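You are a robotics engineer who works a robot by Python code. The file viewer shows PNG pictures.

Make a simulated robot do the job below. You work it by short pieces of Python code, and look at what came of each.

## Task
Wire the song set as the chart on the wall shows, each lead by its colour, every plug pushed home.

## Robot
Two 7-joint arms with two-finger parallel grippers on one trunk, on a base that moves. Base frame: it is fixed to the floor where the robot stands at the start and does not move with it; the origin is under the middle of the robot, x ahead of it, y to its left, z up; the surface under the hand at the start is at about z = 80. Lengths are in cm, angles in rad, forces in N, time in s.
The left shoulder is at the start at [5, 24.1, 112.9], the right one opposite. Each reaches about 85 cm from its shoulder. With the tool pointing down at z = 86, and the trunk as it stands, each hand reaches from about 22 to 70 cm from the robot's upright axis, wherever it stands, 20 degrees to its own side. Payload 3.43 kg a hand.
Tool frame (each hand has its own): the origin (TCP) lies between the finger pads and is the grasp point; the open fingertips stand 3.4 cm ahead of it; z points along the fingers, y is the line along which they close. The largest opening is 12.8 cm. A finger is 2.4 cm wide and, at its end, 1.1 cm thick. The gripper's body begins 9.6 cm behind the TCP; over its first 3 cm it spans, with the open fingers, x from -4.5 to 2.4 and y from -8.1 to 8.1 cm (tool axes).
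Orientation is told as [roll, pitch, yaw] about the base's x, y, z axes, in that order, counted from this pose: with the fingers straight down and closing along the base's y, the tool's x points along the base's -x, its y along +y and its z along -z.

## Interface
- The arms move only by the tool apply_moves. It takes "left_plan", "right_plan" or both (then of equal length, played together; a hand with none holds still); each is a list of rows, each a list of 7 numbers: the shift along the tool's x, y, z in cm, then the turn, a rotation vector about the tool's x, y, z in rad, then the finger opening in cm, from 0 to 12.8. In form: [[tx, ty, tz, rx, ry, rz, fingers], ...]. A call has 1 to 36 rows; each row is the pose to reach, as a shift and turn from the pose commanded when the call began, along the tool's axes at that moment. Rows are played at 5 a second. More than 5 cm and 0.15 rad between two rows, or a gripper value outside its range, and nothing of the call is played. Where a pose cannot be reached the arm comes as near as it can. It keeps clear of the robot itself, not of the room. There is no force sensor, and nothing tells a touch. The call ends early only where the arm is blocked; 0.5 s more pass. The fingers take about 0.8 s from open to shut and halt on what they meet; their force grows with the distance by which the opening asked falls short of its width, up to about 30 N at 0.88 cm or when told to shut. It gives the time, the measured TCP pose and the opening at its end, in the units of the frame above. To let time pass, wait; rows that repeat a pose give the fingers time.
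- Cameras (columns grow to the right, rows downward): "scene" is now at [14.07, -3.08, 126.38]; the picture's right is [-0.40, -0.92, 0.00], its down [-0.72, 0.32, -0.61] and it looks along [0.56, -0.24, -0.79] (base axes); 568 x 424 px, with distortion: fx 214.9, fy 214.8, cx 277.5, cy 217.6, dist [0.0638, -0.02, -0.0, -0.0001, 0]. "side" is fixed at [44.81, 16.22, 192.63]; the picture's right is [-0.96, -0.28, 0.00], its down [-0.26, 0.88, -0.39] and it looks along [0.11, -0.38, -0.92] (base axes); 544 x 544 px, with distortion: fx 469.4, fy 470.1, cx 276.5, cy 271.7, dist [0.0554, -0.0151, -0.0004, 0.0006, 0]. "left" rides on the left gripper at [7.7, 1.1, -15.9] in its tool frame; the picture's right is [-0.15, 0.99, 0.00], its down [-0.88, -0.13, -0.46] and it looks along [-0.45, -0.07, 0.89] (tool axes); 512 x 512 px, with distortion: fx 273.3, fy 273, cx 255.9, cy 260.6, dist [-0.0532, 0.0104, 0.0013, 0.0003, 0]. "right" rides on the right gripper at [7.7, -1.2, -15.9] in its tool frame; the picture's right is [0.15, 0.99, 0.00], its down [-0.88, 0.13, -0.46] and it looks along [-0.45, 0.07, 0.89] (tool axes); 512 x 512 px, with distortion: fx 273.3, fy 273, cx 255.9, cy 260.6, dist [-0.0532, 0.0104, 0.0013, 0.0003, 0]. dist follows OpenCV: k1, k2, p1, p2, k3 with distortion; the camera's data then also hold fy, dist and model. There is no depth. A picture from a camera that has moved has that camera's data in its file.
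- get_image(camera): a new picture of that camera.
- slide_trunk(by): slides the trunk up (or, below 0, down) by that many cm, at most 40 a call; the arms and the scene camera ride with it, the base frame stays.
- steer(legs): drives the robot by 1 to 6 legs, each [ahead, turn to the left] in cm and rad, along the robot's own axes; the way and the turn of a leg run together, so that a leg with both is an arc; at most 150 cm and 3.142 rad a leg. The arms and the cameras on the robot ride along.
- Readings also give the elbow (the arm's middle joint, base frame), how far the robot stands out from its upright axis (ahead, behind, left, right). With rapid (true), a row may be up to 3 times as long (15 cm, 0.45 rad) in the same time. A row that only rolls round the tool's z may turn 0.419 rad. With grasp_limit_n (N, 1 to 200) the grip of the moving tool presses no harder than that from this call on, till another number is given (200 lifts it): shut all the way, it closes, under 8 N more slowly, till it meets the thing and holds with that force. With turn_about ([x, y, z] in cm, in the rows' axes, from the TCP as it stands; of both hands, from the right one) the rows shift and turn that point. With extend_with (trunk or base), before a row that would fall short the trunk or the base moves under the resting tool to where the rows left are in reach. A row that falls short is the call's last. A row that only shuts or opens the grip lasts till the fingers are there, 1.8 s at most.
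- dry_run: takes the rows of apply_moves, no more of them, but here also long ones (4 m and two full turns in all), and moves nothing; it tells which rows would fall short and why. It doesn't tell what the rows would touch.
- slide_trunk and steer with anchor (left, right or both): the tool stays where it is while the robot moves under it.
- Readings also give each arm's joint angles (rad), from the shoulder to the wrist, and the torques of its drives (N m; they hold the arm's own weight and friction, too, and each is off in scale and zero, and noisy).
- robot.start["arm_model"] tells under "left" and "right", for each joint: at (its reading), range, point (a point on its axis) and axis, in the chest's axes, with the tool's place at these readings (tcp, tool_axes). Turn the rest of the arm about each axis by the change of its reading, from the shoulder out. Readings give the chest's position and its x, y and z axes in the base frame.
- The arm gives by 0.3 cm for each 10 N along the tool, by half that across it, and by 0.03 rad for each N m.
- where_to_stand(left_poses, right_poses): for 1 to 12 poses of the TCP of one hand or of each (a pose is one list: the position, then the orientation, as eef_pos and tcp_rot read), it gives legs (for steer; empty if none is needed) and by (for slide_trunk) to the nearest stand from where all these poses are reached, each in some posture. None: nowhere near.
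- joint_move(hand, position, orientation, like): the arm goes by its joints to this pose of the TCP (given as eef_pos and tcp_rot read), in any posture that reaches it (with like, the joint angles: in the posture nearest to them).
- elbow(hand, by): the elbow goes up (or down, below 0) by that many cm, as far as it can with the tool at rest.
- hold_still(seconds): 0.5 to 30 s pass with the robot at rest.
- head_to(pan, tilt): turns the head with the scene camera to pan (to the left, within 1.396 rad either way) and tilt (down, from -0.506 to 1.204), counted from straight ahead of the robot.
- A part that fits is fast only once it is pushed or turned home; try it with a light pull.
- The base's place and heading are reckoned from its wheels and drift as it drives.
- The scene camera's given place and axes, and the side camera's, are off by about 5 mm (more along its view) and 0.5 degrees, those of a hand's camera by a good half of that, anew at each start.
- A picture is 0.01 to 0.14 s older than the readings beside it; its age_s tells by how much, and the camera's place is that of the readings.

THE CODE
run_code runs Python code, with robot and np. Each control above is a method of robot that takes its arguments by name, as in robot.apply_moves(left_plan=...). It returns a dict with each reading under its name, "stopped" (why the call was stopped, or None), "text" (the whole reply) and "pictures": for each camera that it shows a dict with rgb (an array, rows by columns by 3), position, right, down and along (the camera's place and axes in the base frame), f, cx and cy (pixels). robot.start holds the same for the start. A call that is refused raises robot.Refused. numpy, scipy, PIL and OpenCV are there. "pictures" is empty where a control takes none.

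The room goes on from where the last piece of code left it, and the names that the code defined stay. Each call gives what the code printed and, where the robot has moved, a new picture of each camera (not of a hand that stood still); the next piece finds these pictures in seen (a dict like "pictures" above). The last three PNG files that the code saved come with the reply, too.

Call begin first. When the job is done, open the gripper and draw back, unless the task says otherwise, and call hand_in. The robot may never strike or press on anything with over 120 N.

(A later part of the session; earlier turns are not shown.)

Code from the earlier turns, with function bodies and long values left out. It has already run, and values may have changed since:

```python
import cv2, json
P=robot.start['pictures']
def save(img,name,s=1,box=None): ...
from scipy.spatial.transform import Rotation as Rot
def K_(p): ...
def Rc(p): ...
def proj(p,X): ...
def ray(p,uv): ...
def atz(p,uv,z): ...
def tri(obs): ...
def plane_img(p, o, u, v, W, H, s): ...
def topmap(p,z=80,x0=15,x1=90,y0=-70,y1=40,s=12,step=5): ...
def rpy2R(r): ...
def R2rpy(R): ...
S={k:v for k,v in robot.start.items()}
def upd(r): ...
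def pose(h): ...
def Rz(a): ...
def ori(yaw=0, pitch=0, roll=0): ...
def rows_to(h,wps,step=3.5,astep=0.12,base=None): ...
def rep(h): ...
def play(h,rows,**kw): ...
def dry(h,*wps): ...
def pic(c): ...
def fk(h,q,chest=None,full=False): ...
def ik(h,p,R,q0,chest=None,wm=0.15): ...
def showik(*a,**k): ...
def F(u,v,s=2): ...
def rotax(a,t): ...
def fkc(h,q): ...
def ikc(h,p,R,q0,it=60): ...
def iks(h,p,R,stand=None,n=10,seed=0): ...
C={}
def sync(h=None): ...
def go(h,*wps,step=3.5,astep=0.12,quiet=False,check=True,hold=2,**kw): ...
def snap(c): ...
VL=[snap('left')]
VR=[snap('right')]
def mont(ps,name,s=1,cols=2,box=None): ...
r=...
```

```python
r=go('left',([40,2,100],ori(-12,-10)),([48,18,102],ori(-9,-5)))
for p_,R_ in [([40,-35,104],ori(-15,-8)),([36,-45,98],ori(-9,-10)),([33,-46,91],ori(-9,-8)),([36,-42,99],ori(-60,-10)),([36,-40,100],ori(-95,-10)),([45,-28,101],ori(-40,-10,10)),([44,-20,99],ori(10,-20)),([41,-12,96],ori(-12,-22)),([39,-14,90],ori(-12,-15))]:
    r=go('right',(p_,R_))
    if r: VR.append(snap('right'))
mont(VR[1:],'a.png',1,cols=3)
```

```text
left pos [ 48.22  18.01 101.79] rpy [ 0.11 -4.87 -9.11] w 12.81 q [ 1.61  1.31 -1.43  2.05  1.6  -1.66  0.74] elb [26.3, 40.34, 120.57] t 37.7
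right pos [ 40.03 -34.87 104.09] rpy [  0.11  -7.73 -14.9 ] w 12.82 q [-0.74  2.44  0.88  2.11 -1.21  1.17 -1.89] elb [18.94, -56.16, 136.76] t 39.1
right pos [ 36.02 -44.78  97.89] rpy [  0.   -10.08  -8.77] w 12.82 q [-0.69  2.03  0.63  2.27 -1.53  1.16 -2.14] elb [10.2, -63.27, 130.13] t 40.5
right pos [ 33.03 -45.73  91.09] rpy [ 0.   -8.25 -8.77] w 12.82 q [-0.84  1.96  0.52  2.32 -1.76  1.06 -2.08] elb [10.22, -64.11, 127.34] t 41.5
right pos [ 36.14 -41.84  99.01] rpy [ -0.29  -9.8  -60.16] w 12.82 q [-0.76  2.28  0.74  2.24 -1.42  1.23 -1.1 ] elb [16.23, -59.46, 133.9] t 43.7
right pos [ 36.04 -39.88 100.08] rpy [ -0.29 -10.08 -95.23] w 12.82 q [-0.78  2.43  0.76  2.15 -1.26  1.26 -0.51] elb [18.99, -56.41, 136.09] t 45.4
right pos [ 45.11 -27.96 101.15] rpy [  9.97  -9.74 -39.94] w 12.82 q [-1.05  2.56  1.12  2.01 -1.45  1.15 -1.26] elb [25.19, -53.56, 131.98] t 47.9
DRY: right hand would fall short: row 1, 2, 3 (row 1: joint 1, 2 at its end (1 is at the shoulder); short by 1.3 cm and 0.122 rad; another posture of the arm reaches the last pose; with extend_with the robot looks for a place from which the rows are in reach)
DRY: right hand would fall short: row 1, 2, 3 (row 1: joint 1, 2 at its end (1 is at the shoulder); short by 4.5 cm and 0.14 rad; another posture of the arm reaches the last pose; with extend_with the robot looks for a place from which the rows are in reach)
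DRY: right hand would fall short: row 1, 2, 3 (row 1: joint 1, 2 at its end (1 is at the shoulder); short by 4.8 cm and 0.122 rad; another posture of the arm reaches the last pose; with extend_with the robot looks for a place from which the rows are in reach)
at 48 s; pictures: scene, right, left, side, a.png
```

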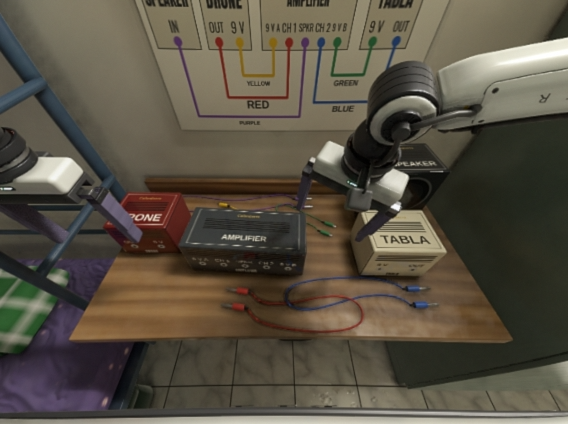

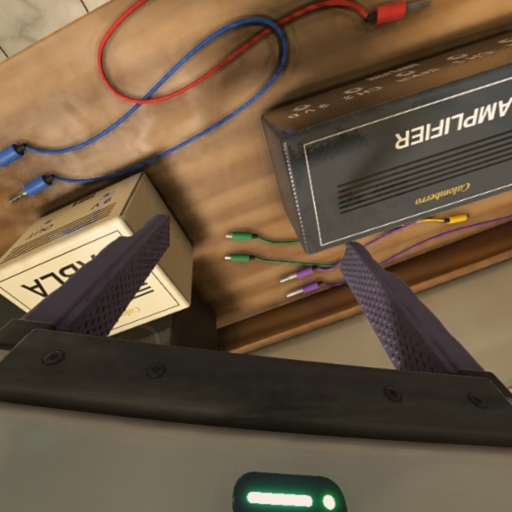

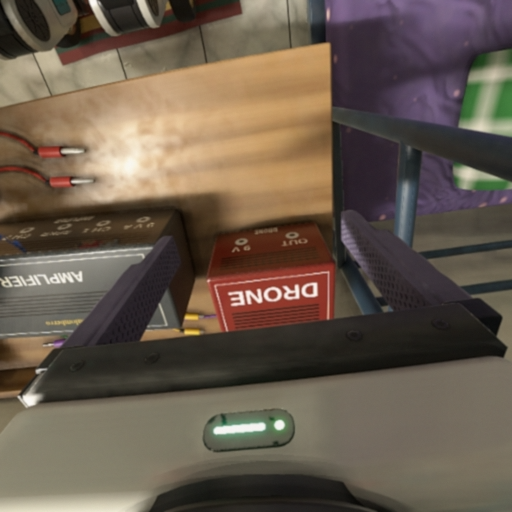

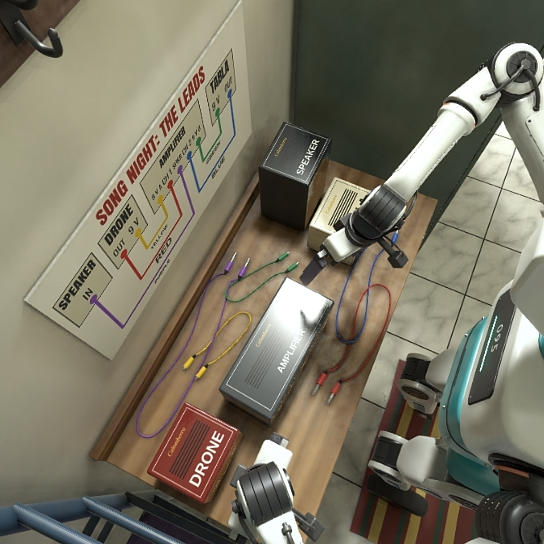

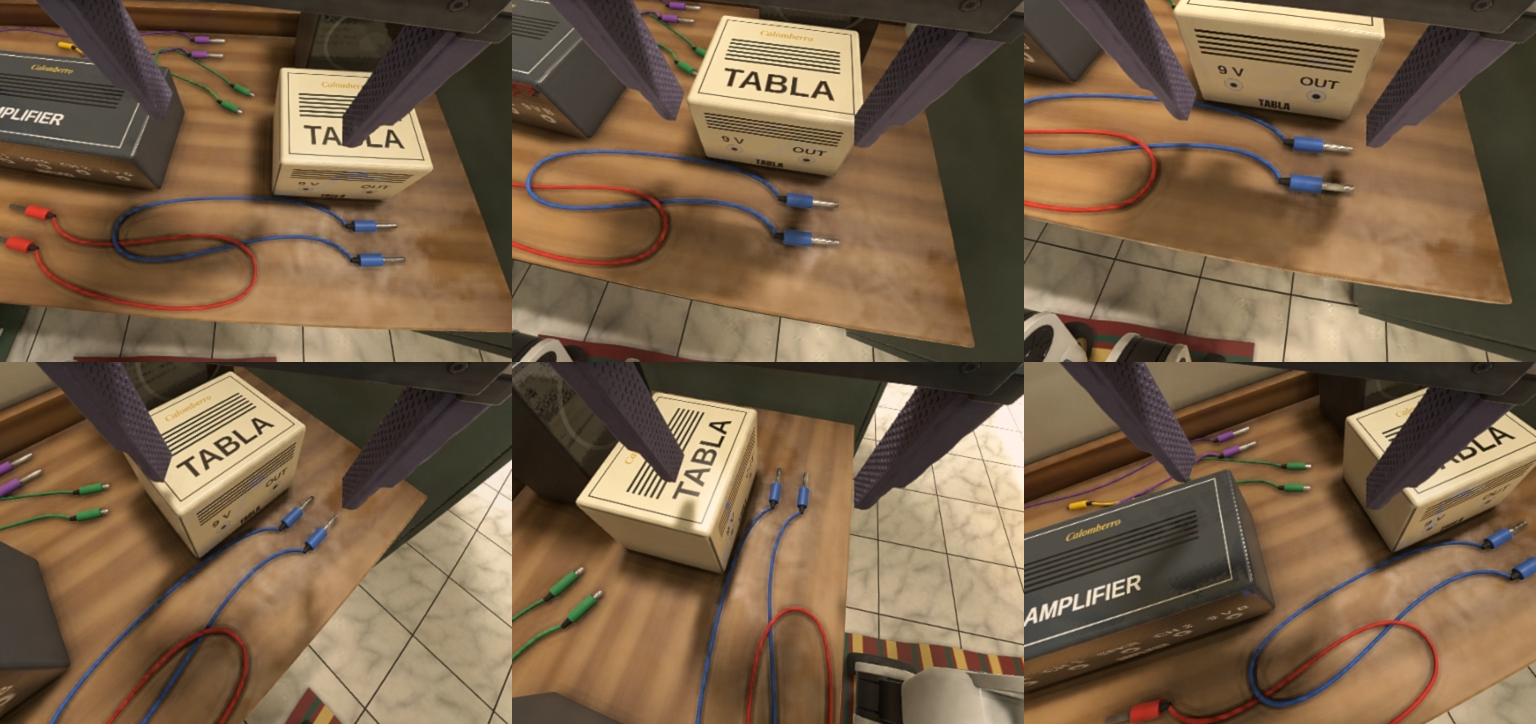

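```python
r=upd(robot.elbow(hand='right',by=-12));rep('right');sync('right')
n0=len(VR)
for p_,R_ in [([44,-20,99],ori(10,-20)),([41,-12,96],ori(-12,-22)),([39,-14,90],ori(-12,-15)),([40,-18,98],ori(30,-10,-10))]:
    r=go('right',(p_,R_))
    if r: VR.append(snap('right'))
mont(VR[n0:],'a.png',1,cols=2)
```

```text
right pos [ 45.09 -27.96 101.17] rpy [  9.97  -9.8  -39.94] w 12.82 q [-1.13  2.53  1.22  2.01 -1.51  1.23 -1.25] elb [25.63, -54.25, 130.41] t 48.7
DRY: right hand would fall short: row 1, 2, 3 (row 1: joint 1, 2 at its end (1 is at the shoulder); short by 1.3 cm and 0.122 rad; another posture of the arm reaches the last pose; with extend_with the robot looks for a place from which the rows are in reach)
DRY: right hand would fall short: row 1, 2, 3 (row 1: joint 1, 2 at its end (1 is at the shoulder); short by 4.5 cm and 0.14 rad; another posture of the arm reaches the last pose; with extend_with the robot looks for a place from which the rows are in reach)
DRY: right hand would fall short: row 1, 2, 3 (row 1: joint 1, 2 at its end (1 is at the shoulder); short by 4.8 cm and 0.122 rad; another posture of the arm reaches the last pose; with extend_with the robot looks for a place from which the rows are in reach)
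DRY: right hand would fall short: row 1, 2, 3, 4, 5 (row 1: joint 1, 2 at its end (1 is at the shoulder); short by 1.0 cm and 0.087 rad; another posture of the arm reaches the last pose; with extend_with the robot looks for a place from which the rows are in reach)
Traceback (most recent call last):
  File "code18", line 7, in <module>
    mont(VR[n0:],'a.png',1,cols=2)
    ~~~~^^^^^^^^^^^^^^^^^^^^^^^^^^
  File "code15", line 30, in mont
    save(np.vstack([np.hstack(ims[i:i+cols]) for i in range(0,len(ims),cols)]),name,s)
         ~~~~~~~~~^^^^^^^^^^^^^^^^^^^^^^^^^^^^^^^^^^^^^^^^^^^^^^^^^^^^^^^^^^^^
ValueError: need at least one array to concatenate
at 49 s; pictures: scene, side
```

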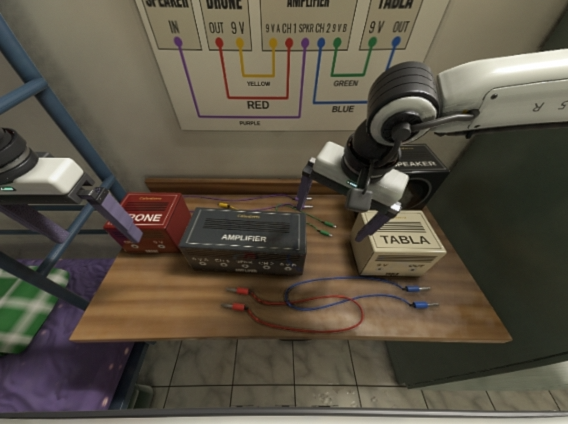

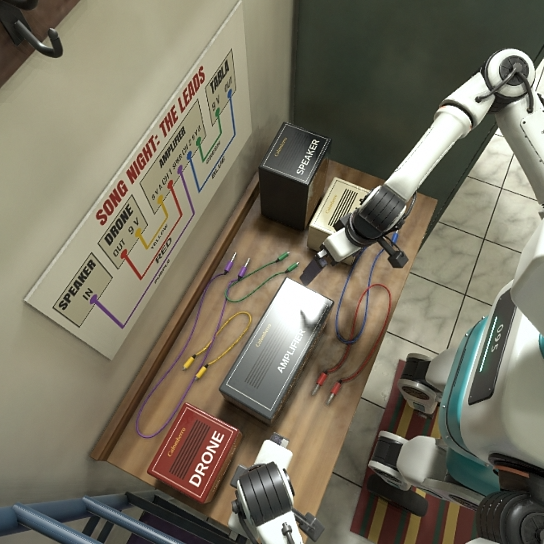

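```python
def ikw(h,p,R,q0,it=60):
    cp=np.array(S['chest position']);CA=np.array(S['chest axes']).T
    q,e,m,pts=ikc(h,CA.T@(np.array(p,float)-cp),CA.T@R,q0,it);return q,e,m,CA@pts[3]+cp
def simj(h,qa,qb,n=7):
    for t in np.linspace(0,1,n):
        p,R,pts=fk(h,np.array(qa)*(1-t)+np.array(qb)*t,full=True);print('   ',np.round(p,1),np.round(np.degrees(R2rpy(R))),'elb',np.round(pts[3]))
r=go('right',([38,-38,103],ori(-20,-8)),([30,-48,101],ori(-12,-10)))
q,e,m,el=ikw('right',[38,-36,103],ori(-12,-8),[1.5,1.1,-1.5,2.2,-1.6,1.5,-2.0],it=14);print(q,e,m,el)
simj('right',S['right_joint angles'],q)
```

```text
right pos [ 29.98 -47.72 100.81] rpy [ -0.06 -10.2  -11.97] w 12.82 q [-0.66  1.64  0.83  2.42 -1.55  1.54 -2.2 ] elb [2.53, -65.3, 121.43] t 50.9
[ 1.69826841  0.93367247 -1.46688681  2.19220841 -1.5234858   1.65845381
 -1.83214045] 2.0097183471152322e-14 0.3210615945169186 [ 19.92168212 -61.13293115 122.33298024]
    [ 29.9 -47.8 100.8] [ -0. -10. -12.] elb [  2. -66. 122.]
    [ 29.9 -48.4 100.2] [  6.  -9. -22.] elb [  1. -65. 118.]
    [ 31.1 -46.4  99.5] [ 13.  -6. -26.] elb [  2. -65. 115.]
    [ 33.1 -42.6  99.5] [ 17.  -4. -25.] elb [  6. -65. 112.]
    [ 35.1 -38.5 100.2] [ 17.  -3. -20.] elb [ 11. -64. 113.]
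    [ 36.6 -35.8 101.4] [ 11.  -4. -15.] elb [ 16. -63. 116.]
    [ 38. -36. 103.] [  0.  -8. -12.] elb [ 20. -61. 122.]
at 51 s; pictures: scene, right, side
```

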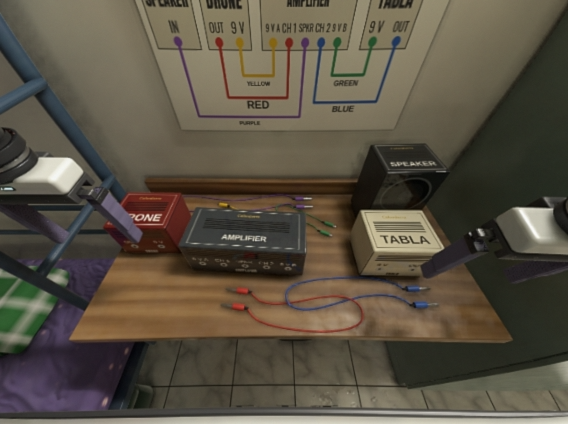

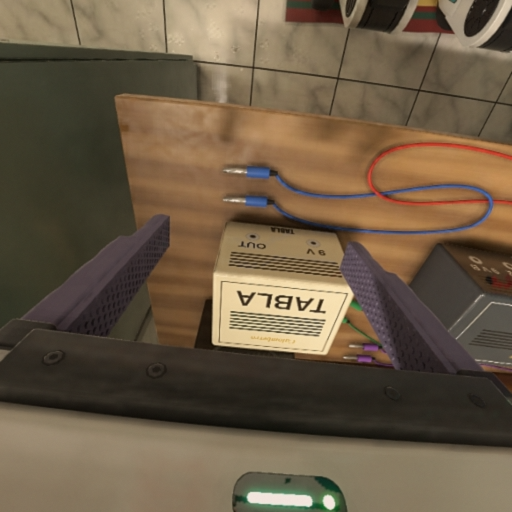

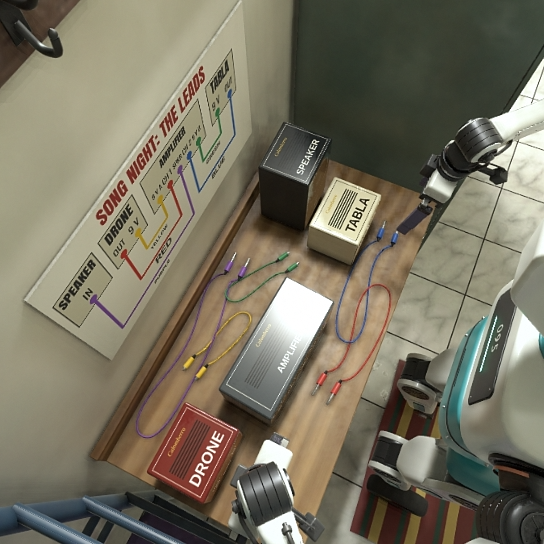

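```python
def jmove(h,p,R,like):
    r=upd(robot.joint_move(hand=h,position=list(map(float,p)),orientation=list(map(float,R2rpy(R))),like=list(map(float,like))))
    if r.get('stopped'): sync(h)
    else: C[h]=(np.array(p,float),R)
    rep(h);return r
r=jmove('right',[38,-35,104],ori(-12,-8),[1.6,0.93,-1.4,2.2,-1.55,1.7,-1.83])
n0=len(VR)
for p_,R_ in [([44,-20,99],ori(10,-20)),([41,-12,96],ori(-12,-22)),([39,-14,90],ori(-12,-15)),([40,-18,98],ori(30,-10,-10))]:
    r=go('right',(p_,R_))
    if r: VR.append(snap('right'))
mont(VR[n0:],'a.png',1,cols=2)
```

```text
right pos [ 38.07 -34.94 104.01] rpy [  0.06  -7.91 -11.86] w 12.82 q [ 1.64  0.88 -1.34  2.18 -1.5   1.75 -1.8 ] elb [21.47, -60.52, 121.02] t 55.7
right pos [ 44.01 -20.01  99.12] rpy [  0.23 -19.77   9.97] w 12.82 q [ 1.55  0.46 -1.46  2.07 -1.87  1.56 -1.88] elb [30.65, -50.9, 118.18] t 57.3
right pos [ 40.85 -11.9   96.31] rpy [  0.11 -22.12 -12.26] w 12.82 q [ 1.51  0.08 -1.55  1.96 -1.98  1.74 -1.24] elb [34.88, -39.86, 117.15] t 58.7
right pos [ 38.96 -14.02  89.96] rpy [  0.23 -15.24 -12.09] w 12.82 q [ 1.4   0.18 -1.63  1.99 -2.01  1.64 -1.27] elb [33.64, -42.74, 113.27] t 59.6
right pos [ 40.08 -17.94  98.05] rpy [-9.8  -9.97 29.91] w 12.82 q [ 1.61  0.3  -1.54  2.04 -1.75  1.66 -2.08] elb [33.3, -46.32, 120.05] t 61.4
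at 61 s; pictures: scene, right, side, a.png
```

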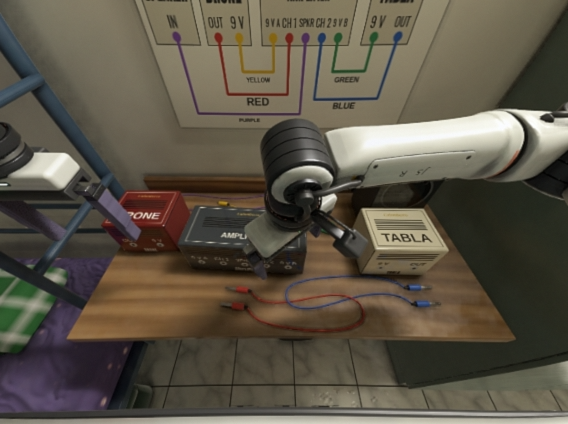

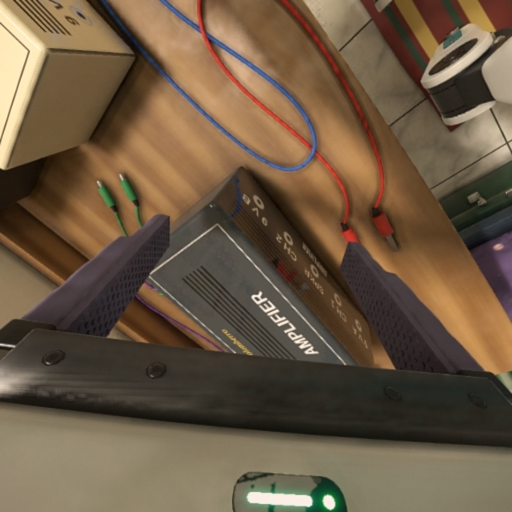

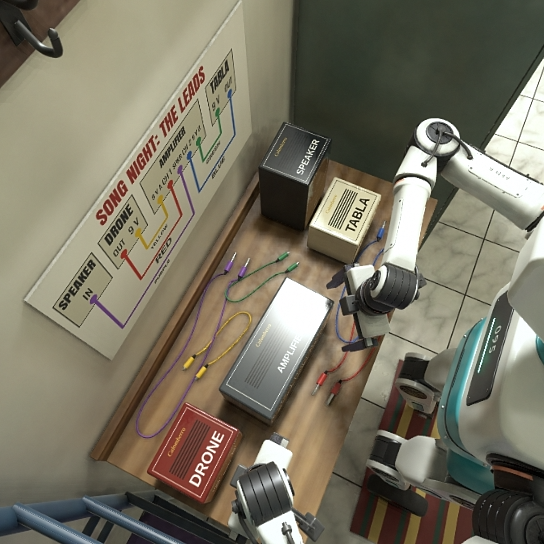

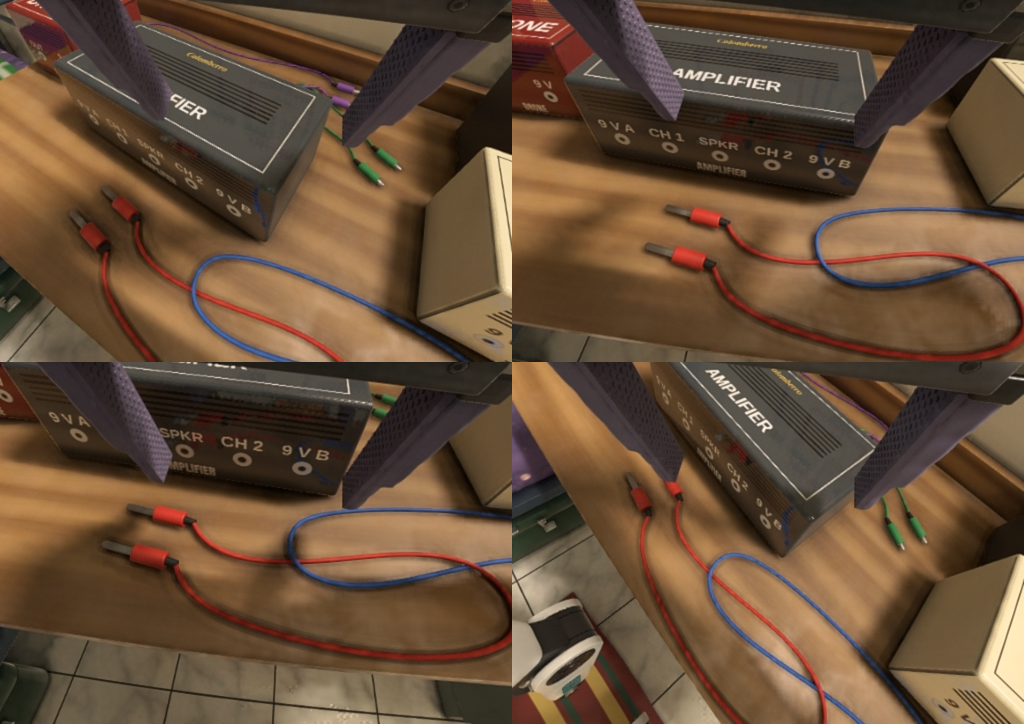

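```python
import pickle
pickle.dump((VL,VR,P),open('views.pkl','wb'))
MASK={}
m=np.full((512,512),255,np.uint8)
cv2.fillPoly(m,[np.array([[0,512],[0,395],[60,335],[120,275],[160,228],[184,235],[186,265],[150,330],[385,305],[336,245],[336,205],[360,203],[400,228],[475,290],[512,300],[512,512]])],0);MASK['left']=m
m=np.full((512,512),255,np.uint8)
cv2.fillPoly(m,[np.array([[0,512],[0,318],[40,290],[115,230],[155,207],[177,210],[177,250],[120,328],[385,358],[334,270],[340,236],[362,235],[400,272],[485,365],[512,375],[512,512]])],0);MASK['right']=m
sift=cv2.SIFT_create(contrastThreshold=0.02,enable_precise_upscale=True)
def feats(p):
    g=cv2.cvtColor(p['rgb'],cv2.COLOR_RGB2GRAY);k,d=sift.detectAndCompute(g,MASK[p['hand']])
    d=np.sqrt(d/(d.sum(1,keepdims=True)+1e-9));uv=np.array([x.pt for x in k])
    n=cv2.undistortPointsIter(uv.reshape(-1,1,2),K_(p),np.array(p['dist'],float),None,None,(3,50,1e-10)).reshape(-1,2)
    return uv,d,n
VV=VL+VR
FE=[feats(p) for p in VV];print([len(f[0]) for f in FE])
def pairm(i,j):
    a,b=FE[i],FE[j];pa_,pb_=VV[i],VV[j]
    da=np.c_[a[2],np.ones(len(a[2]))]@Rc(pa_);db=np.c_[b[2],np.ones(len(b[2]))]@Rc(pb_)
    da/=np.linalg.norm(da,axis=1)[:,None];db/=np.linalg.norm(db,axis=1)[:,None]
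    D=np.sqrt(np.maximum(0,2-2*a[1]@b[1].T));o=np.argsort(D,1);out=[]
    back=D.argmin(0)
    for k in range(len(da)):
        l=o[k,0]
        if back[l]!=k or D[k,l]>0.8*D[k,o[k,1]]: continue
        M=np.c_[da[k],-db[l]];t=np.linalg.lstsq(M,pb_['position']-pa_['position'],rcond=None)[0]
        Xa=pa_['position']+t[0]*da[k];Xb=pb_['position']+t[1]*db[l]
        if t.min()>10 and np.linalg.norm(Xa-Xb)<0.8 and 78<Xa[2]<106: out.append((k,l))
    return out
par={}
def find(x):
    while par.setdefault(x,x)!=x: x=par[x]
    return x
def key(i,k): return (i,round(FE[i][0][k][0],1),round(FE[i][0][k][1],1))
nn={}
for i in range(len(VV)):
    for j in range(i+1,len(VV)):
        for k,l in pairm(i,j):
            nn[key(i,k)]=FE[i][2][k];nn[key(j,l)]=FE[j][2][l];par[find(key(i,k))]=find(key(j,l))
tr={}
for x in list(par): tr.setdefault(find(x),[]).append(x)
tracks=[t for t in tr.values() if len(t)>=3 and len({x[0] for x in t})==len(t)]
print(len(tracks),sum(map(len,tracks)),np.bincount([x[0] for t in tracks for x in t]))
# nominal mount as seen from readings
for p in (VL[1],VL[5],VR[1],VR[5]):
    tp,tR=p['tcp'];print(p['hand'],np.round(tR.T@(p['position']-tp),2),np.round(Rot.from_matrix(tR.T@Rc(p).T).as_rotvec(),4))
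```

```text
[891, 608, 569, 454, 661, 828, 628, 741, 679, 643, 497, 719, 572, 439, 413, 595, 569, 639, 462, 550, 488, 557]
412 1823 [117 128  93  34 110  53 115 112 124 123  65  85 102  55   9  86  65 108
  68  68  19  84]
left [  7.92   1.06 -15.78] [-0.3515 -0.404   1.6829]
left [  7.67   1.09 -15.8 ] [-0.3498 -0.4045  1.6841]
right [  7.8   -1.11 -15.79] [-0.3916 -0.3372  1.3963]
right [  7.75  -1.21 -15.77] [-0.3888 -0.3352  1.3937]
at 61 s; pictures: none, as the robot has not moved
```

```python
from scipy.sparse import lil_matrix
nV=len(VV)
oi=np.array([x[0] for t in tracks for x in t]);oj=np.array([j for j,t in enumerate(tracks) for x in t]);on=np.array([nn[x] for t in tracks for x in t])
X0=np.array([tri([(VV[x[0]],(x[1],x[2])) for x in t])[0] for t in tracks])
Rg=np.array([Rc(p).T for p in VV]);pg=np.array([p['position'] for p in VV])
Rt=np.array([p['tcp'][1] for p in VV]);pt=np.array([p['tcp'][0] for p in VV]);hi_=np.array([0 if p['hand']=='left' else 1 for p in VV])
M0t=np.array([np.mean([Rt[i].T@(pg[i]-pt[i]) for i in range(nV) if hi_[i]==k],0) for k in(0,1)])
M0R=np.array([Rot.from_matrix([Rt[i].T@Rg[i] for i in range(nV) if hi_[i]==k]).mean().as_matrix() for k in(0,1)])
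print(M0t, 'scatter',np.std([Rt[i].T@(pg[i]-pt[i])-M0t[hi_[i]] for i in range(nV)],0),np.std([Rot.from_matrix(M0R[hi_[i]].T@Rt[i].T@Rg[i]).as_rotvec() for i in range(nV)],0))
# tool pose implied by camera data
Rt2=np.array([Rg[i]@M0R[hi_[i]].T for i in range(nV)]);pt2=pg-np.einsum('nij,nj->ni',Rt2,M0t[hi_])
def unpack(x):
    mo=x[:12].reshape(2,6);v=x[12:12+6*nV].reshape(nV,6);X=x[12+6*nV:].reshape(-1,3)
    Rv=Rt@Rot.from_rotvec(v[:,3:]).as_matrix();pv=pt+v[:,:3]
    Mt=M0t+mo[:,:3];MR=M0R@Rot.from_rotvec(mo[:,3:]).as_matrix()
    return mo,v,X,Rv,pv,Mt,MR
def resid(x,keep,raw=False):
    mo,v,X,Rv,pv,Mt,MR=unpack(x)
    Rcam=Rv@MR[hi_];pc=pv+np.einsum('nij,nj->ni',Rv,Mt[hi_])
    c=np.einsum('nji,nj->ni',Rcam[oi],X[oj]-pc[oi]);e=(c[:,:2]/c[:,2:]-on)*273
    e2=np.c_[pv+np.einsum('nij,nj->ni',Rv,M0t[hi_])-pg,Rot.from_matrix(np.transpose(Rt2,(0,2,1))@Rv).as_rotvec()]
    if raw: return e,v,e2
    w=np.r_[[1/.05]*3,[1/.002]*3]
    e=e/0.4;n_=np.linalg.norm(e,axis=1,keepdims=True);e=e*np.sqrt(np.log1p(n_**2/4)*4)/(n_+1e-9)
    return np.r_[(e*keep[:,None]).ravel(),(v*w).ravel(),(e2*w*W2).ravel(),(mo*np.r_[[1/.3]*3,[1/.005]*3]).ravel()]
no=len(oi);Sp=lil_matrix((2*no+12*nV+12,12+6*nV+3*len(tracks)),dtype=int)
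for k in range(no):
    Sp[2*k:2*k+2,6*hi_[oi[k]]:6*hi_[oi[k]]+6]=1;Sp[2*k:2*k+2,12+6*oi[k]:18+6*oi[k]]=1;Sp[2*k:2*k+2,12+6*nV+3*oj[k]:15+6*nV+3*oj[k]]=1
for i in range(nV):
    Sp[2*no+6*i:2*no+6*i+6,12+6*i:18+6*i]=1;Sp[2*no+6*nV+6*i:2*no+6*nV+6*i+6,12+6*i:18+6*i]=1
Sp[2*no+12*nV:,:12]=1
from scipy.optimize._numdiff import approx_derivative,group_columns
import scipy.sparse as sps, scipy.sparse.linalg as spl
Sp=Sp.tocsr();grp=group_columns(Sp)
def solveBA(x,keep,n=15):
    lam=1e-4
    for it in range(n):
        f=lambda x:resid(x,keep);r0=f(x);J=approx_derivative(f,x,method='2-point',abs_step=1e-6,sparsity=(Sp,grp));H=(J.T@J).tocsc()
        for k in range(8):
            dx=spl.spsolve(H+lam*sps.diags(H.diagonal())+1e-6*sps.eye(len(x)),-J.T@r0)
            if (f(x+dx)**2).sum()<(r0**2).sum(): x=x+dx;lam/=5;break
            lam*=10
    return x,H
W2=1.0;keep=np.ones(no);x=np.r_[np.zeros(12+6*nV),X0.ravel()]
x,H=solveBA(x,keep)
e,v,e2=resid(x,keep,True);keep=(np.linalg.norm(e,axis=1)<1.5)*1.
x,H=solveBA(x,keep)
e,v,e2=resid(x,keep,True)
print('kept',keep.mean(),'rms',e[keep>0].std(0));np.set_printoptions(suppress=True,precision=4,linewidth=150)
print('mount corr',x[:12].reshape(2,6));print('tcp resid',v.std(0));print('cam resid',e2.std(0))
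cov=np.linalg.inv(H.toarray()+1e-6*np.eye(len(x)));print('sd',np.sqrt(np.diag(cov))[:12].reshape(2,6))
```

```text
[[  7.71682471   1.1466108  -15.85712477]
 [  7.7437907   -1.19209252 -15.8359843 ]] scatter [0.09355347 0.0627572  0.06269842] [0.00095067 0.00102009 0.00131809]
kept 0.8897421832144816 rms [0.31382174 0.32606733]
mount corr [[ 0.1929 -0.0913 -0.6296  0.0024  0.0031  0.0024]
 [ 0.0361 -0.203   0.6673  0.0034  0.0031 -0.0025]]
tcp resid [0.0501 0.0417 0.0412 0.001  0.0011 0.0009]
cam resid [0.0466 0.0469 0.0424 0.001  0.0011 0.001 ]
sd [[0.0325 0.0273 0.0769 0.0009 0.0008 0.0009]
 [0.0341 0.0279 0.076  0.0009 0.0009 0.0008]]
at 61 s; pictures: none, as the robot has not moved
```

```python
mo,v,XB,Rv,pv,Mt,MR=unpack(x)
HI={'left':0,'right':1}
def setcam(p,tp,tR):
    k=HI[p['hand']];R=tR@MR[k];p['tcp']=(tp,tR)
    p['position']=tp+tR@Mt[k];p['right'],p['down'],p['along']=R.T.copy();return p
def toolcam(h,rgb=None):
    p=dict(VL[0] if h=='left' else VR[0]);p['rgb']=rgb;return setcam(p,np.zeros(3),np.eye(3))
for i,p in enumerate(VV): setcam(p,pv[i],Rv[i])
def snap(c):
    r=upd(robot.get_image(camera=c));p=dict(r['pictures'][c])
    if c in HI:
        k=HI[c];tp,tR=pose(c);p['hand']=c
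        R2=Rc(p).T@M0R[k].T;Rm=Rot.from_matrix([R2,tR]).mean().as_matrix();p2=p['position']-Rm@M0t[k]
        setcam(p,(tp+p2)/2,Rm)
    return p
def zoom(p,ctr,half=40,s=6,pts=(),flip=True,gain=1,lines=()):
    u0,v0=int(round(ctr[0]))-half,int(round(ctr[1]))-half
    im=cv2.warpAffine(p['rgb'],np.array([[1/s,0,u0],[0,1/s,v0]],float),(2*half*s,2*half*s),flags=cv2.INTER_CUBIC|cv2.WARP_INVERSE_MAP)
    im=np.clip(im*float(gain),0,255).astype(np.uint8)
    for X in pts:
        u,v=(proj(p,X)[0]-[u0,v0])*s;cv2.drawMarker(im,(int(round(u)),int(round(v))),(0,255,0),cv2.MARKER_CROSS,7,1)
    for L in lines:
        uv=(proj(p,L)-[u0,v0])*s;cv2.polylines(im,[np.round(uv*16).astype(np.int32)],False,(0,255,255),1,cv2.LINE_AA,4)
    return np.ascontiguousarray(im[::-1,::-1]) if flip else im
ims=[]
for h,pp in(('left',VL[3]),('right',VR[2])):
    tc=toolcam(h,pp['rgb'])
    for sg in(-1,1):
        pts=[[a,sg*b,3.4] for a in(-1.2,1.2) for b in(6.4,7.5)]
        ims.append(zoom(tc,proj(tc,[0,sg*6.6,2.5])[0],30,6,pts))
save(np.hstack(ims),'a.png')
# planes from BA points
def fitplane(sel):
    Y=XB[sel]
    for k in range(5):
        c=np.median(Y,0);n=np.linalg.svd(Y-c)[2][2];d=(Y-c)@n;Y=Y[np.abs(d)<max(0.1,1.8*d.std())]
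    return len(Y),np.round(Y.mean(0),2),np.round(n,3)
cnt=np.bincount(oj,keep)
g=cnt>=4
print('amp top',fitplane(g&(XB[:,2]>90.5)&(XB[:,2]<93)&(XB[:,1]>-22)&(XB[:,1]<5)))
print('tabla top',fitplane((cnt>=3)&(XB[:,2]>90.5)&(XB[:,2]<93.5)&(XB[:,1]<-36)))
print('amp front',fitplane(g&(XB[:,2]>81.5)&(XB[:,2]<88)&(XB[:,1]>-22)&(XB[:,1]<5)&(XB[:,0]>42.5)&(XB[:,0]<50)))
print(np.round(np.sort(XB[g&(XB[:,2]<81.8),2]),2))
```

```text
amp top (37, array([49.65, -8.8 , 91.56]), array([ 0.003, -0.001,  1.   ]))
tabla top (33, array([ 42.27, -45.83,  92.1 ]), array([ 0.015, -0.003, -1.   ]))
amp front (15, array([47.51, -0.71, 85.1 ]), array([ 0.975, -0.221, -0.027]))
[79.72 79.76 79.76 79.78 79.78 79.79 79.81 79.81 79.83 79.9  79.93 79.93 79.95 79.96 79.97 79.98 79.99 80.03 80.06 80.07 80.09 80.12 80.14 80.16
 80.16 80.17 80.19 80.29 80.41 80.46 80.5  80.54 80.55 80.6  80.6  80.67 80.69 80.71 80.71 80.72 80.73 80.75 80.78 80.79 80.82 80.85 80.89 80.9
 80.9  80.94 81.   81.   81.01 81.05 81.05 81.1  81.14 81.16 81.2  81.23 81.23 81.24 81.26 81.3  81.31 81.32 81.56 81.57 81.66 81.68]
at 61 s; pictures: a.png
```

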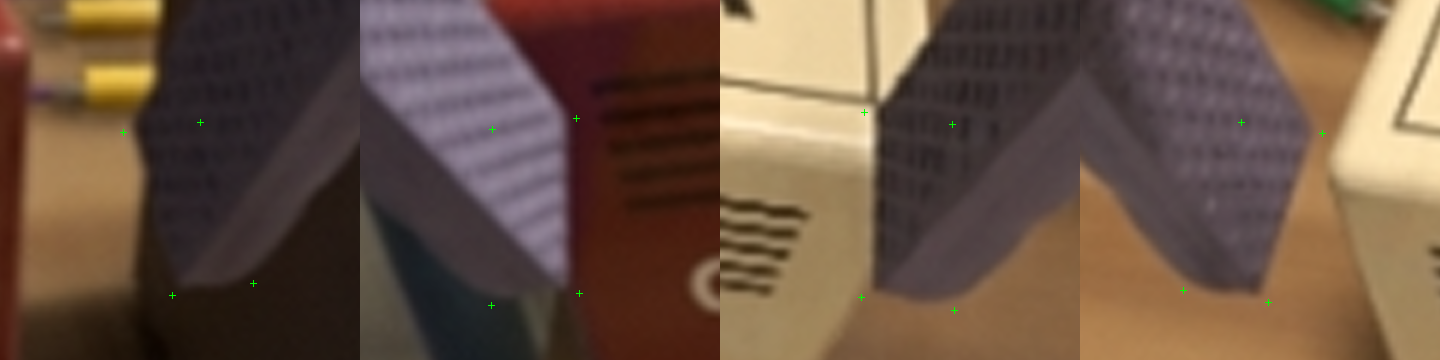

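```python
def hd(yaw): a=np.radians(yaw);return np.array([np.cos(a),np.sin(a),0]),np.array([-np.sin(a),np.cos(a),0])
Z=np.array([0,0,1.])
def patch(p,X,yaw,half=1.8,s=20):
    n,u=hd(yaw);return plane_img(p,np.array(X)+u*half+Z*half,-u,-Z,2*half+1e-6,2*half+1e-6,s)
def hitface(p,uv,X,yaw):
    n,u=hd(yaw);d=ray(p,uv);return p['position']+d*((np.array(X)-p['position'])@n)/(d@n)
pL=VL[-1];pD=VL[3]
SK={}
for k,uv in dict(A=(307,271),CH1=(252,277),SPKR=(198,283),B=(96,295)).items(): SK[k]=hitface(pL,uv,[47.5,-0.7,85],-12.8)
SK['CH2']=(SK['SPKR']+SK['B'])/2
SK['dOUT']=tri([(pD,(300,200)),(VL[4],(511-215,511-256))])[0];SK['d9']=tri([(pD,(235,208)),(VL[4],(511-258,511-277))])[0]
SK['t9']=tri([(VR[3],(511-209,511-235)),(VR[2],(511-222,511-297))])[0];SK['tOUT']=tri([(VR[3],(511-292,511-246)),(VR[2],(511-294,511-309))])[0]
YW={k:-12.8 for k in SK};YW.update(dOUT=-9,d9=-9,t9=-9,tOUT=-9)
def findring(p,X,yaw,kind,s=20,half=1.8):
    g=cv2.cvtColor(patch(p,X,yaw,half,s),cv2.COLOR_RGB2GRAY).astype(np.float32)
    a=np.arange(-21,22)/s;r=np.hypot(*np.meshgrid(a,a))
    T=((r>0.36)&(r<0.85))*1. if kind==0 else (r>0.33)*1.-0.2*((r>0.33)&(r<0.85))
    T=cv2.GaussianBlur(T.astype(np.float32),(0,0),1.5)
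    c=cv2.matchTemplate(g,T,cv2.TM_CCOEFF_NORMED);j,i=np.unravel_index(c.argmax(),c.shape);sc=c.max()
    if not(0<i<c.shape[1]-1 and 0<j<c.shape[0]-1): return None,0
    di=(c[j,i-1]-c[j,i+1])/(2*(c[j,i-1]-2*sc+c[j,i+1]));dj=(c[j-1,i]-c[j+1,i])/(2*(c[j-1,i]-2*sc+c[j+1,i]))
    n,u=hd(yaw);return np.array(X)+u*(half-(i+di+21)/s)+Z*(half-(j+dj+21)/s),sc
def visible(p,X,yaw,mincos=0.35):
    n,u=hd(yaw);d=X-p['position'];uv=proj(p,X)[0]
    return d@n/np.linalg.norm(d)>mincos and 10<uv[0]<500 and 10<uv[1]<500 and MASK[p['hand']][int(uv[1]),int(uv[0])]>0
def meas(k,views,thr=0.7,verbose=True):
    for it in range(2):
        obs=[]
        for p in views:
            if not visible(p,SK[k],YW[k]): continue
            Y,sc=findring(p,SK[k],YW[k],1 if k[0]=='t' else 0)
            if sc>thr: obs.append((p,proj(p,Y)[0]))
        if len(obs)<2: print(k,'few',len(obs));return obs
        SK[k],res=tri(obs)
    if verbose: print(k,np.round(SK[k],2),len(obs),'rms px',np.round(np.std(res),2))
    return obs
rows_=[]
for k in SK:
    obs=meas(k,VV)
    obs=sorted(obs,key=lambda o:-((SK[k]-o[0]['position'])@hd(YW[k])[0])/np.linalg.norm(SK[k]-o[0]['position'])**2)
    col=[patch(o[0],SK[k],YW[k],1.8,40) for o in obs[:3]]
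    while len(col)<3: col.append(np.zeros((144,144,3),np.uint8))
    for c in col: cv2.drawMarker(c,(72,72),(0,255,0),cv2.MARKER_CROSS,7,1)
    rows_.append(np.vstack(col))
save(np.hstack(rows_),'a.png')
```

```text
A [48.3   2.62 84.03] 9 rms px 0.12
CH1 [47.03 -2.76 84.03] 8 rms px 0.11
SPKR [45.77 -8.15 84.  ] 8 rms px 0.09
B [ 43.21 -18.89  84.03] 6 rms px 0.14
CH2 [ 44.49 -13.52  84.02] 6 rms px 0.13
dOUT [56.65 20.77 84.09] 7 rms px 0.07
d9 [55.44 13.87 84.07] 6 rms px 0.09
t9 [ 39.33 -41.67  84.42] 2 rms px 0.07
tOUT [ 38.04 -49.47  84.44] 2 rms px 0.04
at 61 s; pictures: a.png
```

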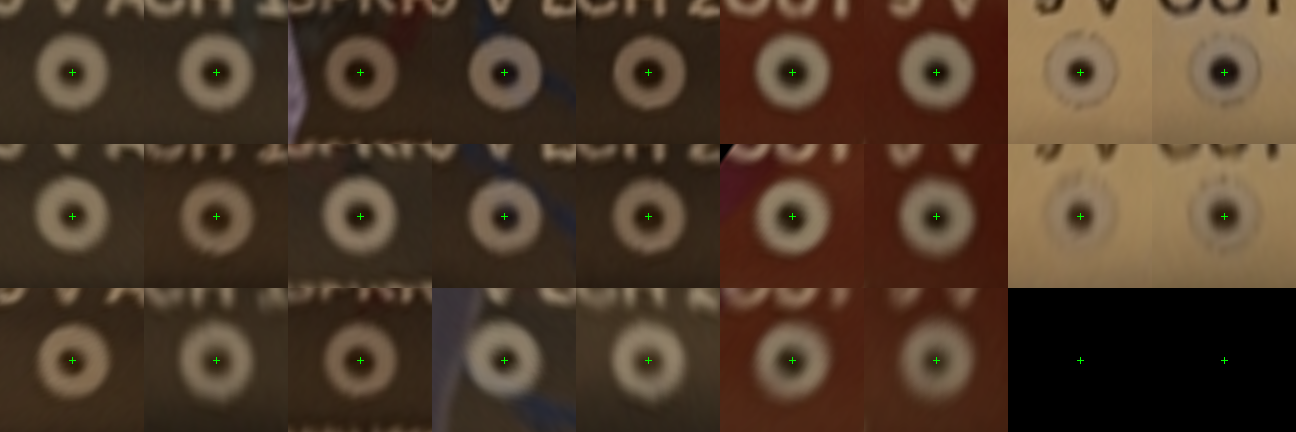

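```python
for k in ('A','CH1','SPKR','CH2','B'): YW[k]=-13.3
YW.update(dOUT=-10,d9=-10,t9=-9.4,tOUT=-9.4)
SK0={k:v.copy() for k,v in SK.items()}
def local(p,c,yaw,z=80.7,L=5,Wd=3,s=40,grid=True):
    # picture: plug heading to the right; up = left of the heading
    n,u=hd(yaw);o=np.array([c[0],c[1],z])-n*L+u*Wd
    im=plane_img(p,o,n,-u,2*L,2*Wd,s).copy()
    if grid:
        for a in range(-int(L),int(L)+1):
            for b in range(-int(Wd),int(Wd)+1):
                cv2.drawMarker(im,(int((L+a)*s),int((Wd+b)*s)),(0,255,255) if (a or b) else (0,255,0),cv2.MARKER_CROSS,5 if (a or b) else 13,1)
    return im
vs=[VL[10],VL[5],VL[8],VR[9]]
save(np.vstack([np.hstack([local(p,(39.5,-5),73,L=5,Wd=4,s=50) for p in vs[i:i+2]]) for i in(0,2)]),'a.png')
```

```text
at 61 s; pictures: a.png
```

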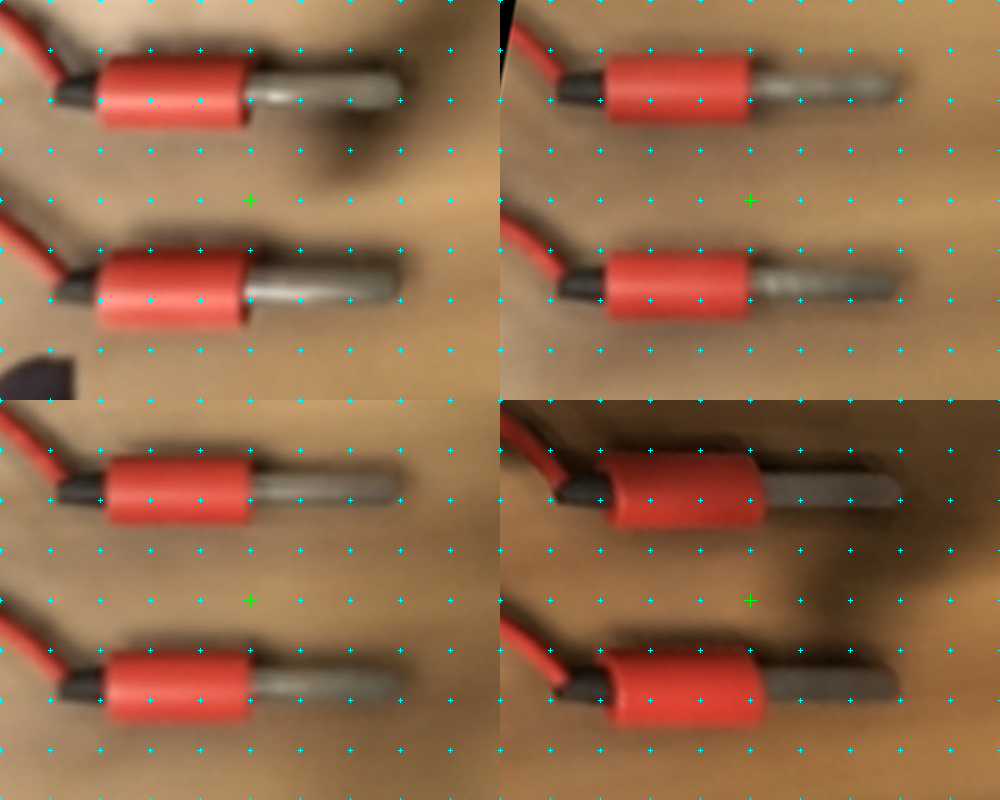

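```python
from scipy.optimize import minimize
def cscore(rgb,col):
    f=rgb.astype(np.float32)+1;hsv=cv2.cvtColor(f/256,cv2.COLOR_RGB2HSV);H_,S_=hsv[...,0],hsv[...,1]
    h0,w,s0=dict(red=(2,13,.45),blue=(222,30,.3),green=(130,45,.35),yellow=(45,9,.6),purple=(285,35,.3))[col]
    dh=np.abs((H_-h0+180)%360-180)
    return (1/(1+np.exp((dh-w)/(w*.15)))/(1+np.exp(-(S_-s0)/.05))).astype(np.float32)
def dirv(yaw,el=0): a,e=np.radians([yaw,el]);return np.array([np.cos(a)*np.cos(e),np.sin(a)*np.cos(e),np.sin(e)])
def cyl(c,d,a0,a1,r,n=24):
    u=np.cross(d,[0.01,1,0.013] if abs(d[1])<.8 else [1,0,0.01]);u/=np.linalg.norm(u);w=np.cross(d,u);t=np.linspace(0,2*np.pi,n,endpoint=False)
    ring=r*(np.outer(np.cos(t),u)+np.outer(np.sin(t),w));return np.r_[c+d*a0+ring,c+d*a1+ring]
BL,BR=2.8,0.65
def fitplug(views,col,c0,yaw0,freez=False,z=80.62,BL=BL,BR=BR):
    data=[]
    for p in views:
        uv=proj(p,np.array([c0[0],c0[1],z])-dirv(yaw0)*1.4)[0];h=int(273*2.3/np.linalg.norm(p['position']-[c0[0],c0[1],z]))+2
        u0,v0=int(uv[0])-h,int(uv[1])-h
        if u0<0 or v0<0 or u0+2*h>p['rgb'].shape[1] or v0+2*h>p['rgb'].shape[0]: continue
        data.append((p,u0,v0,h,cscore(p['rgb'][v0:v0+2*h,u0:u0+2*h],col)))
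    def cost(x):
        c=np.array([x[0],x[1],x[3] if freez else z]);pts=cyl(c,dirv(x[2]*20),-BL,0,BR);s=0
        for p,u0,v0,h,sc in data:
            uv=(proj(p,pts)-[u0,v0]+.5)*8-.5;im=np.zeros((16*h,16*h),np.uint8)
            cv2.fillConvexPoly(im,cv2.convexHull(np.round(uv*16).astype(np.int32)),255,cv2.LINE_8,4)
            im=cv2.resize(im,(2*h,2*h),interpolation=cv2.INTER_AREA)/255.;s+=((im-sc)**2).sum()/h**2
        return s/len(data)
    x0=np.r_[c0[0],c0[1],yaw0/20,[z] if freez else []]
    for k in range(2):
        r=minimize(cost,x0,method='Nelder-Mead',options=dict(initial_simplex=np.vstack([x0,x0+np.eye(len(x0))*(.5 if k==0 else .15)]),xatol=.005,fatol=1e-5));x0=r.x
    return np.array([x0[0],x0[1],x0[3] if freez else z]),x0[2]*20,round(r.fun,3),len(data)
def hull3(p,pts):
    uv=proj(p,pts);i=cv2.convexHull(uv.astype(np.float32),returnPoints=False).ravel();return pts[np.r_[i,i[0]]]
def pluglines(p,c,d,pin=3.0,pr=.3175):
    return [hull3(p,cyl(c,d,-BL,0,BR)),hull3(p,np.r_[cyl(c,d,0,pin-.3,pr),cyl(c,d,pin-.1,pin-.1,pr*.7),[c+d*pin]])]
n_,u_=hd(73)
PL={}
PL['rA']=fitplug([VL[10],VL[5],VL[8],VL[9],VR[9],VR[8]],'red',np.array([39.5,-5,0])-1.7*u_,73,True)
PL['rB']=fitplug([VL[10],VL[5],VL[8],VL[9],VR[9],VR[8]],'red',np.array([39.5,-5,0])+2.2*u_,73,True)
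bC=atz(VR[3],(511-298,511-296),80.65);bD=atz(VR[3],(511-298,511-335),80.65)
PL['bC']=fitplug([VR[1],VR[2],VR[3],VR[4],VR[5]],'blue',bC,-95,True);PL['bD']=fitplug([VR[1],VR[2],VR[3],VR[4],VR[5]],'blue',bD,-95,True)
for k in PL: print(k,PL[k])
save(np.hstack([zoom(p,proj(p,PL[k][0])[0],48,4,lines=pluglines(p,PL[k][0],dirv(PL[k][1]))) for k,p in(('rA',VL[10]),('rB',VL[5]),('bC',VR[3]),('bD',VR[5]))]),'a.png')
```

```text
rA (array([41.0813, -5.5451, 80.8269]), np.float64(73.20993648690548), np.float64(0.06), 6)
rB (array([37.3544, -4.3984, 80.8404]), np.float64(72.97815409269788), np.float64(0.061), 6)
bC (array([ 34.661 , -50.2351,  80.8904]), np.float64(-96.70332740809525), np.float64(0.094), 5)
bD (array([ 30.7862, -49.8022,  80.8893]), np.float64(-96.92804253348015), np.float64(0.091), 5)
at 61 s; pictures: a.png
```

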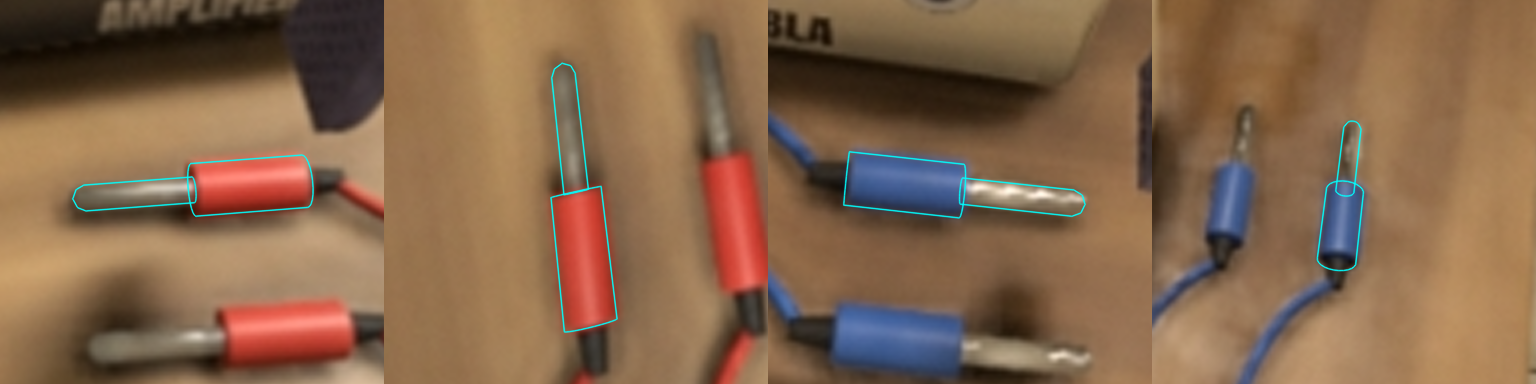

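```python
r=go('right',([38,-36,103],ori(-12,-8)))
Rg_=ori(73,-6)
r=go('left',([42,10,98],ori(30,-6),3.2),([40,7,88],Rg_),([40,7,84.3],Rg_))
for z in (84.0,83.8,83.6,83.45,83.3,83.15):
    r=go('left',([40,7,z],Rg_),quiet=True,check=False,hold=3)
    zs=[]
    for k in range(3): p=snap('left');zs.append(p['tcp'][0][2])
    print(z,np.round(zs,2),S['left_joint torques'])
r=go('left',([40,7,88],Rg_))
```

```text
right pos [ 38.06 -36.08 102.79] rpy [ -0.06  -7.96 -11.75] w 12.82 q [ 1.63  0.93 -1.36  2.19 -1.53  1.72 -1.84] elb [20.09, -61.14, 120.44] t 63.3
left pos [40.13  7.11 84.14] rpy [-0.23 -6.07 72.94] w 3.2 q [ 1.44  0.95 -1.82  2.23  1.24 -1.44  2.77] elb [35.04, 33.65, 115.18] t 66.7
84.0 [83.76 83.76 83.76] [8.85, 0.05, 4.82, 2.89, 0.1, -0.2, -0.08]
83.8 [83.78 83.78 83.78] [8.92, -0.28, 4.68, 3.27, 0.08, -0.15, -0.09]
83.6 [83.42 83.42 83.42] [8.78, -0.4, 4.43, 3.17, 0.06, -0.12, -0.11]
83.45 [83.42 83.42 83.42] [7.81, -0.86, 3.67, 2.55, 0.05, 0.21, -0.1]
83.3 [83.5 83.5 83.5] [7.07, -1.58, 3.58, 2.85, 0.1, 0.9, -0.01]
83.15 [83.45 83.45 83.45] [6.63, -0.61, 3.13, 2.69, -0.05, 0.65, -0.03]
left pos [40.09  7.21 88.13] rpy [-0.23 -6.02 72.94] w 3.16 q [ 1.5   0.97 -1.75  2.27  1.35 -1.52  2.76] elb [34.14, 34.13, 116.26] t 73.0
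at 73 s; pictures: scene, right, left, side
```

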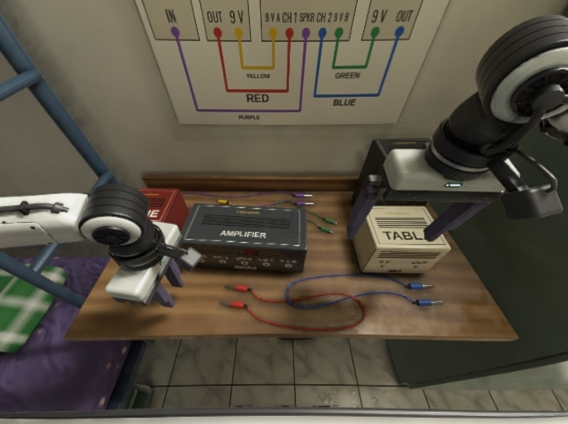

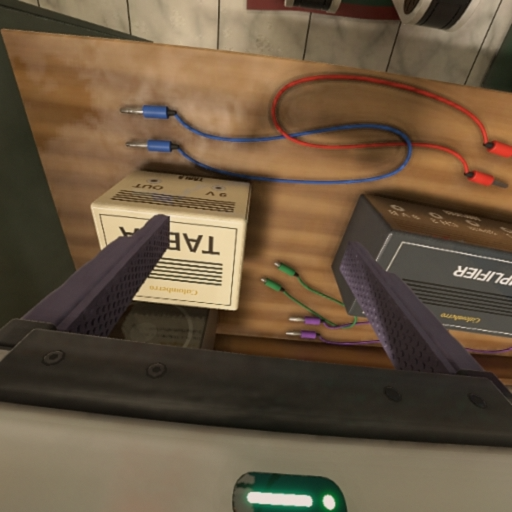

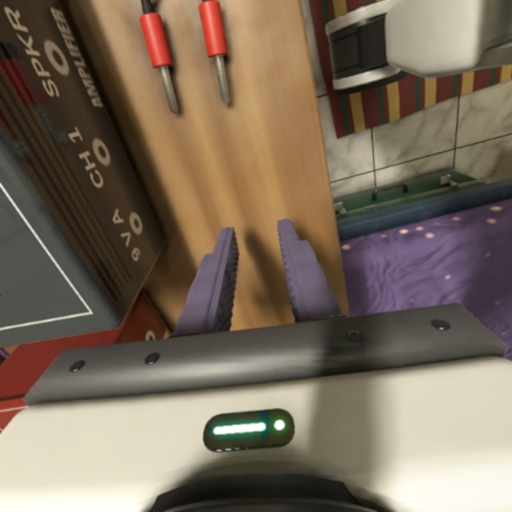

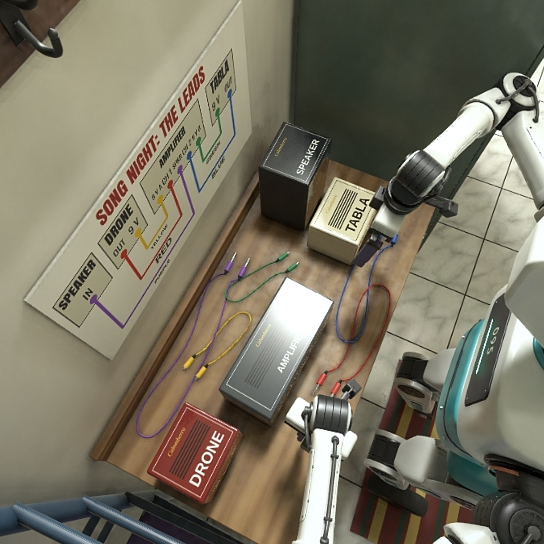

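```python
ZT=80.0;ZA=80.65
def grasp_pose(c,yaw,pitch=-6,back=1.65,clear=0.08,roll=0):
    R=ori(yaw,pitch,roll);th=np.radians(abs(pitch));g=np.array([c[0],c[1],ZA])-back*dirv(yaw)
    ztcp=ZT+clear+3.4*np.cos(th)+1.2*np.sin(th)
    zg=(ztcp-ZA)/-R[2,2];return g-zg*R[:,2],R
def dryc(h,*wps): return robot.dry_run(**{h+'_plan':rows_to(h,wps,8,0.3,base=C[h])[:36]})['text']
for k in('rA','rB'):
    p_,R_=grasp_pose(*PL[k][:2]);print(k,p_,dryc('left',(p_+[0,0,5],R_),(p_,R_)))
    print(ikw('left',p_,R_,S['left_joint angles'],14));print(ikw('left',p_,R_,[1.5,.6,-1.8,2.2,-1.8,1.5,-.3],14))
```

```text
rA [40.5155 -7.4203 83.5868] every row is in reach
(array([ 1.3312,  0.446 , -1.678 ,  1.9437,  1.2724, -1.5601,  2.9639]), np.float64(7.32410687763558e-15), np.float64(0.038032239880910534), array([ 41.2805,  19.9899, 111.007 ]))
(array([ 1.4573,  0.4262, -1.8142,  1.9445, -1.7932,  1.4448, -0.1467]), np.float64(1.5987211554602254e-14), np.float64(0.5623661702220453), array([ 42.0231,  19.3347, 114.2912]))
rB [36.781  -6.2712 83.5868] every row is in reach
(array([ 1.2329,  0.4792, -1.6161,  2.0824,  1.201 , -1.6487,  3.002 ]), np.float64(1.3785153459140354), np.float64(0.0), array([ 40.2857,  21.103 , 108.5462]))
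(array([ 1.449 ,  0.4494, -1.8345,  2.0831, -1.8299,  1.4575, -0.0314]), np.float64(1.6758116906701664e-14), np.float64(0.43012475104037673), array([ 41.8308,  20.0551, 114.0462]))
at 73 s; pictures: scene, side
```

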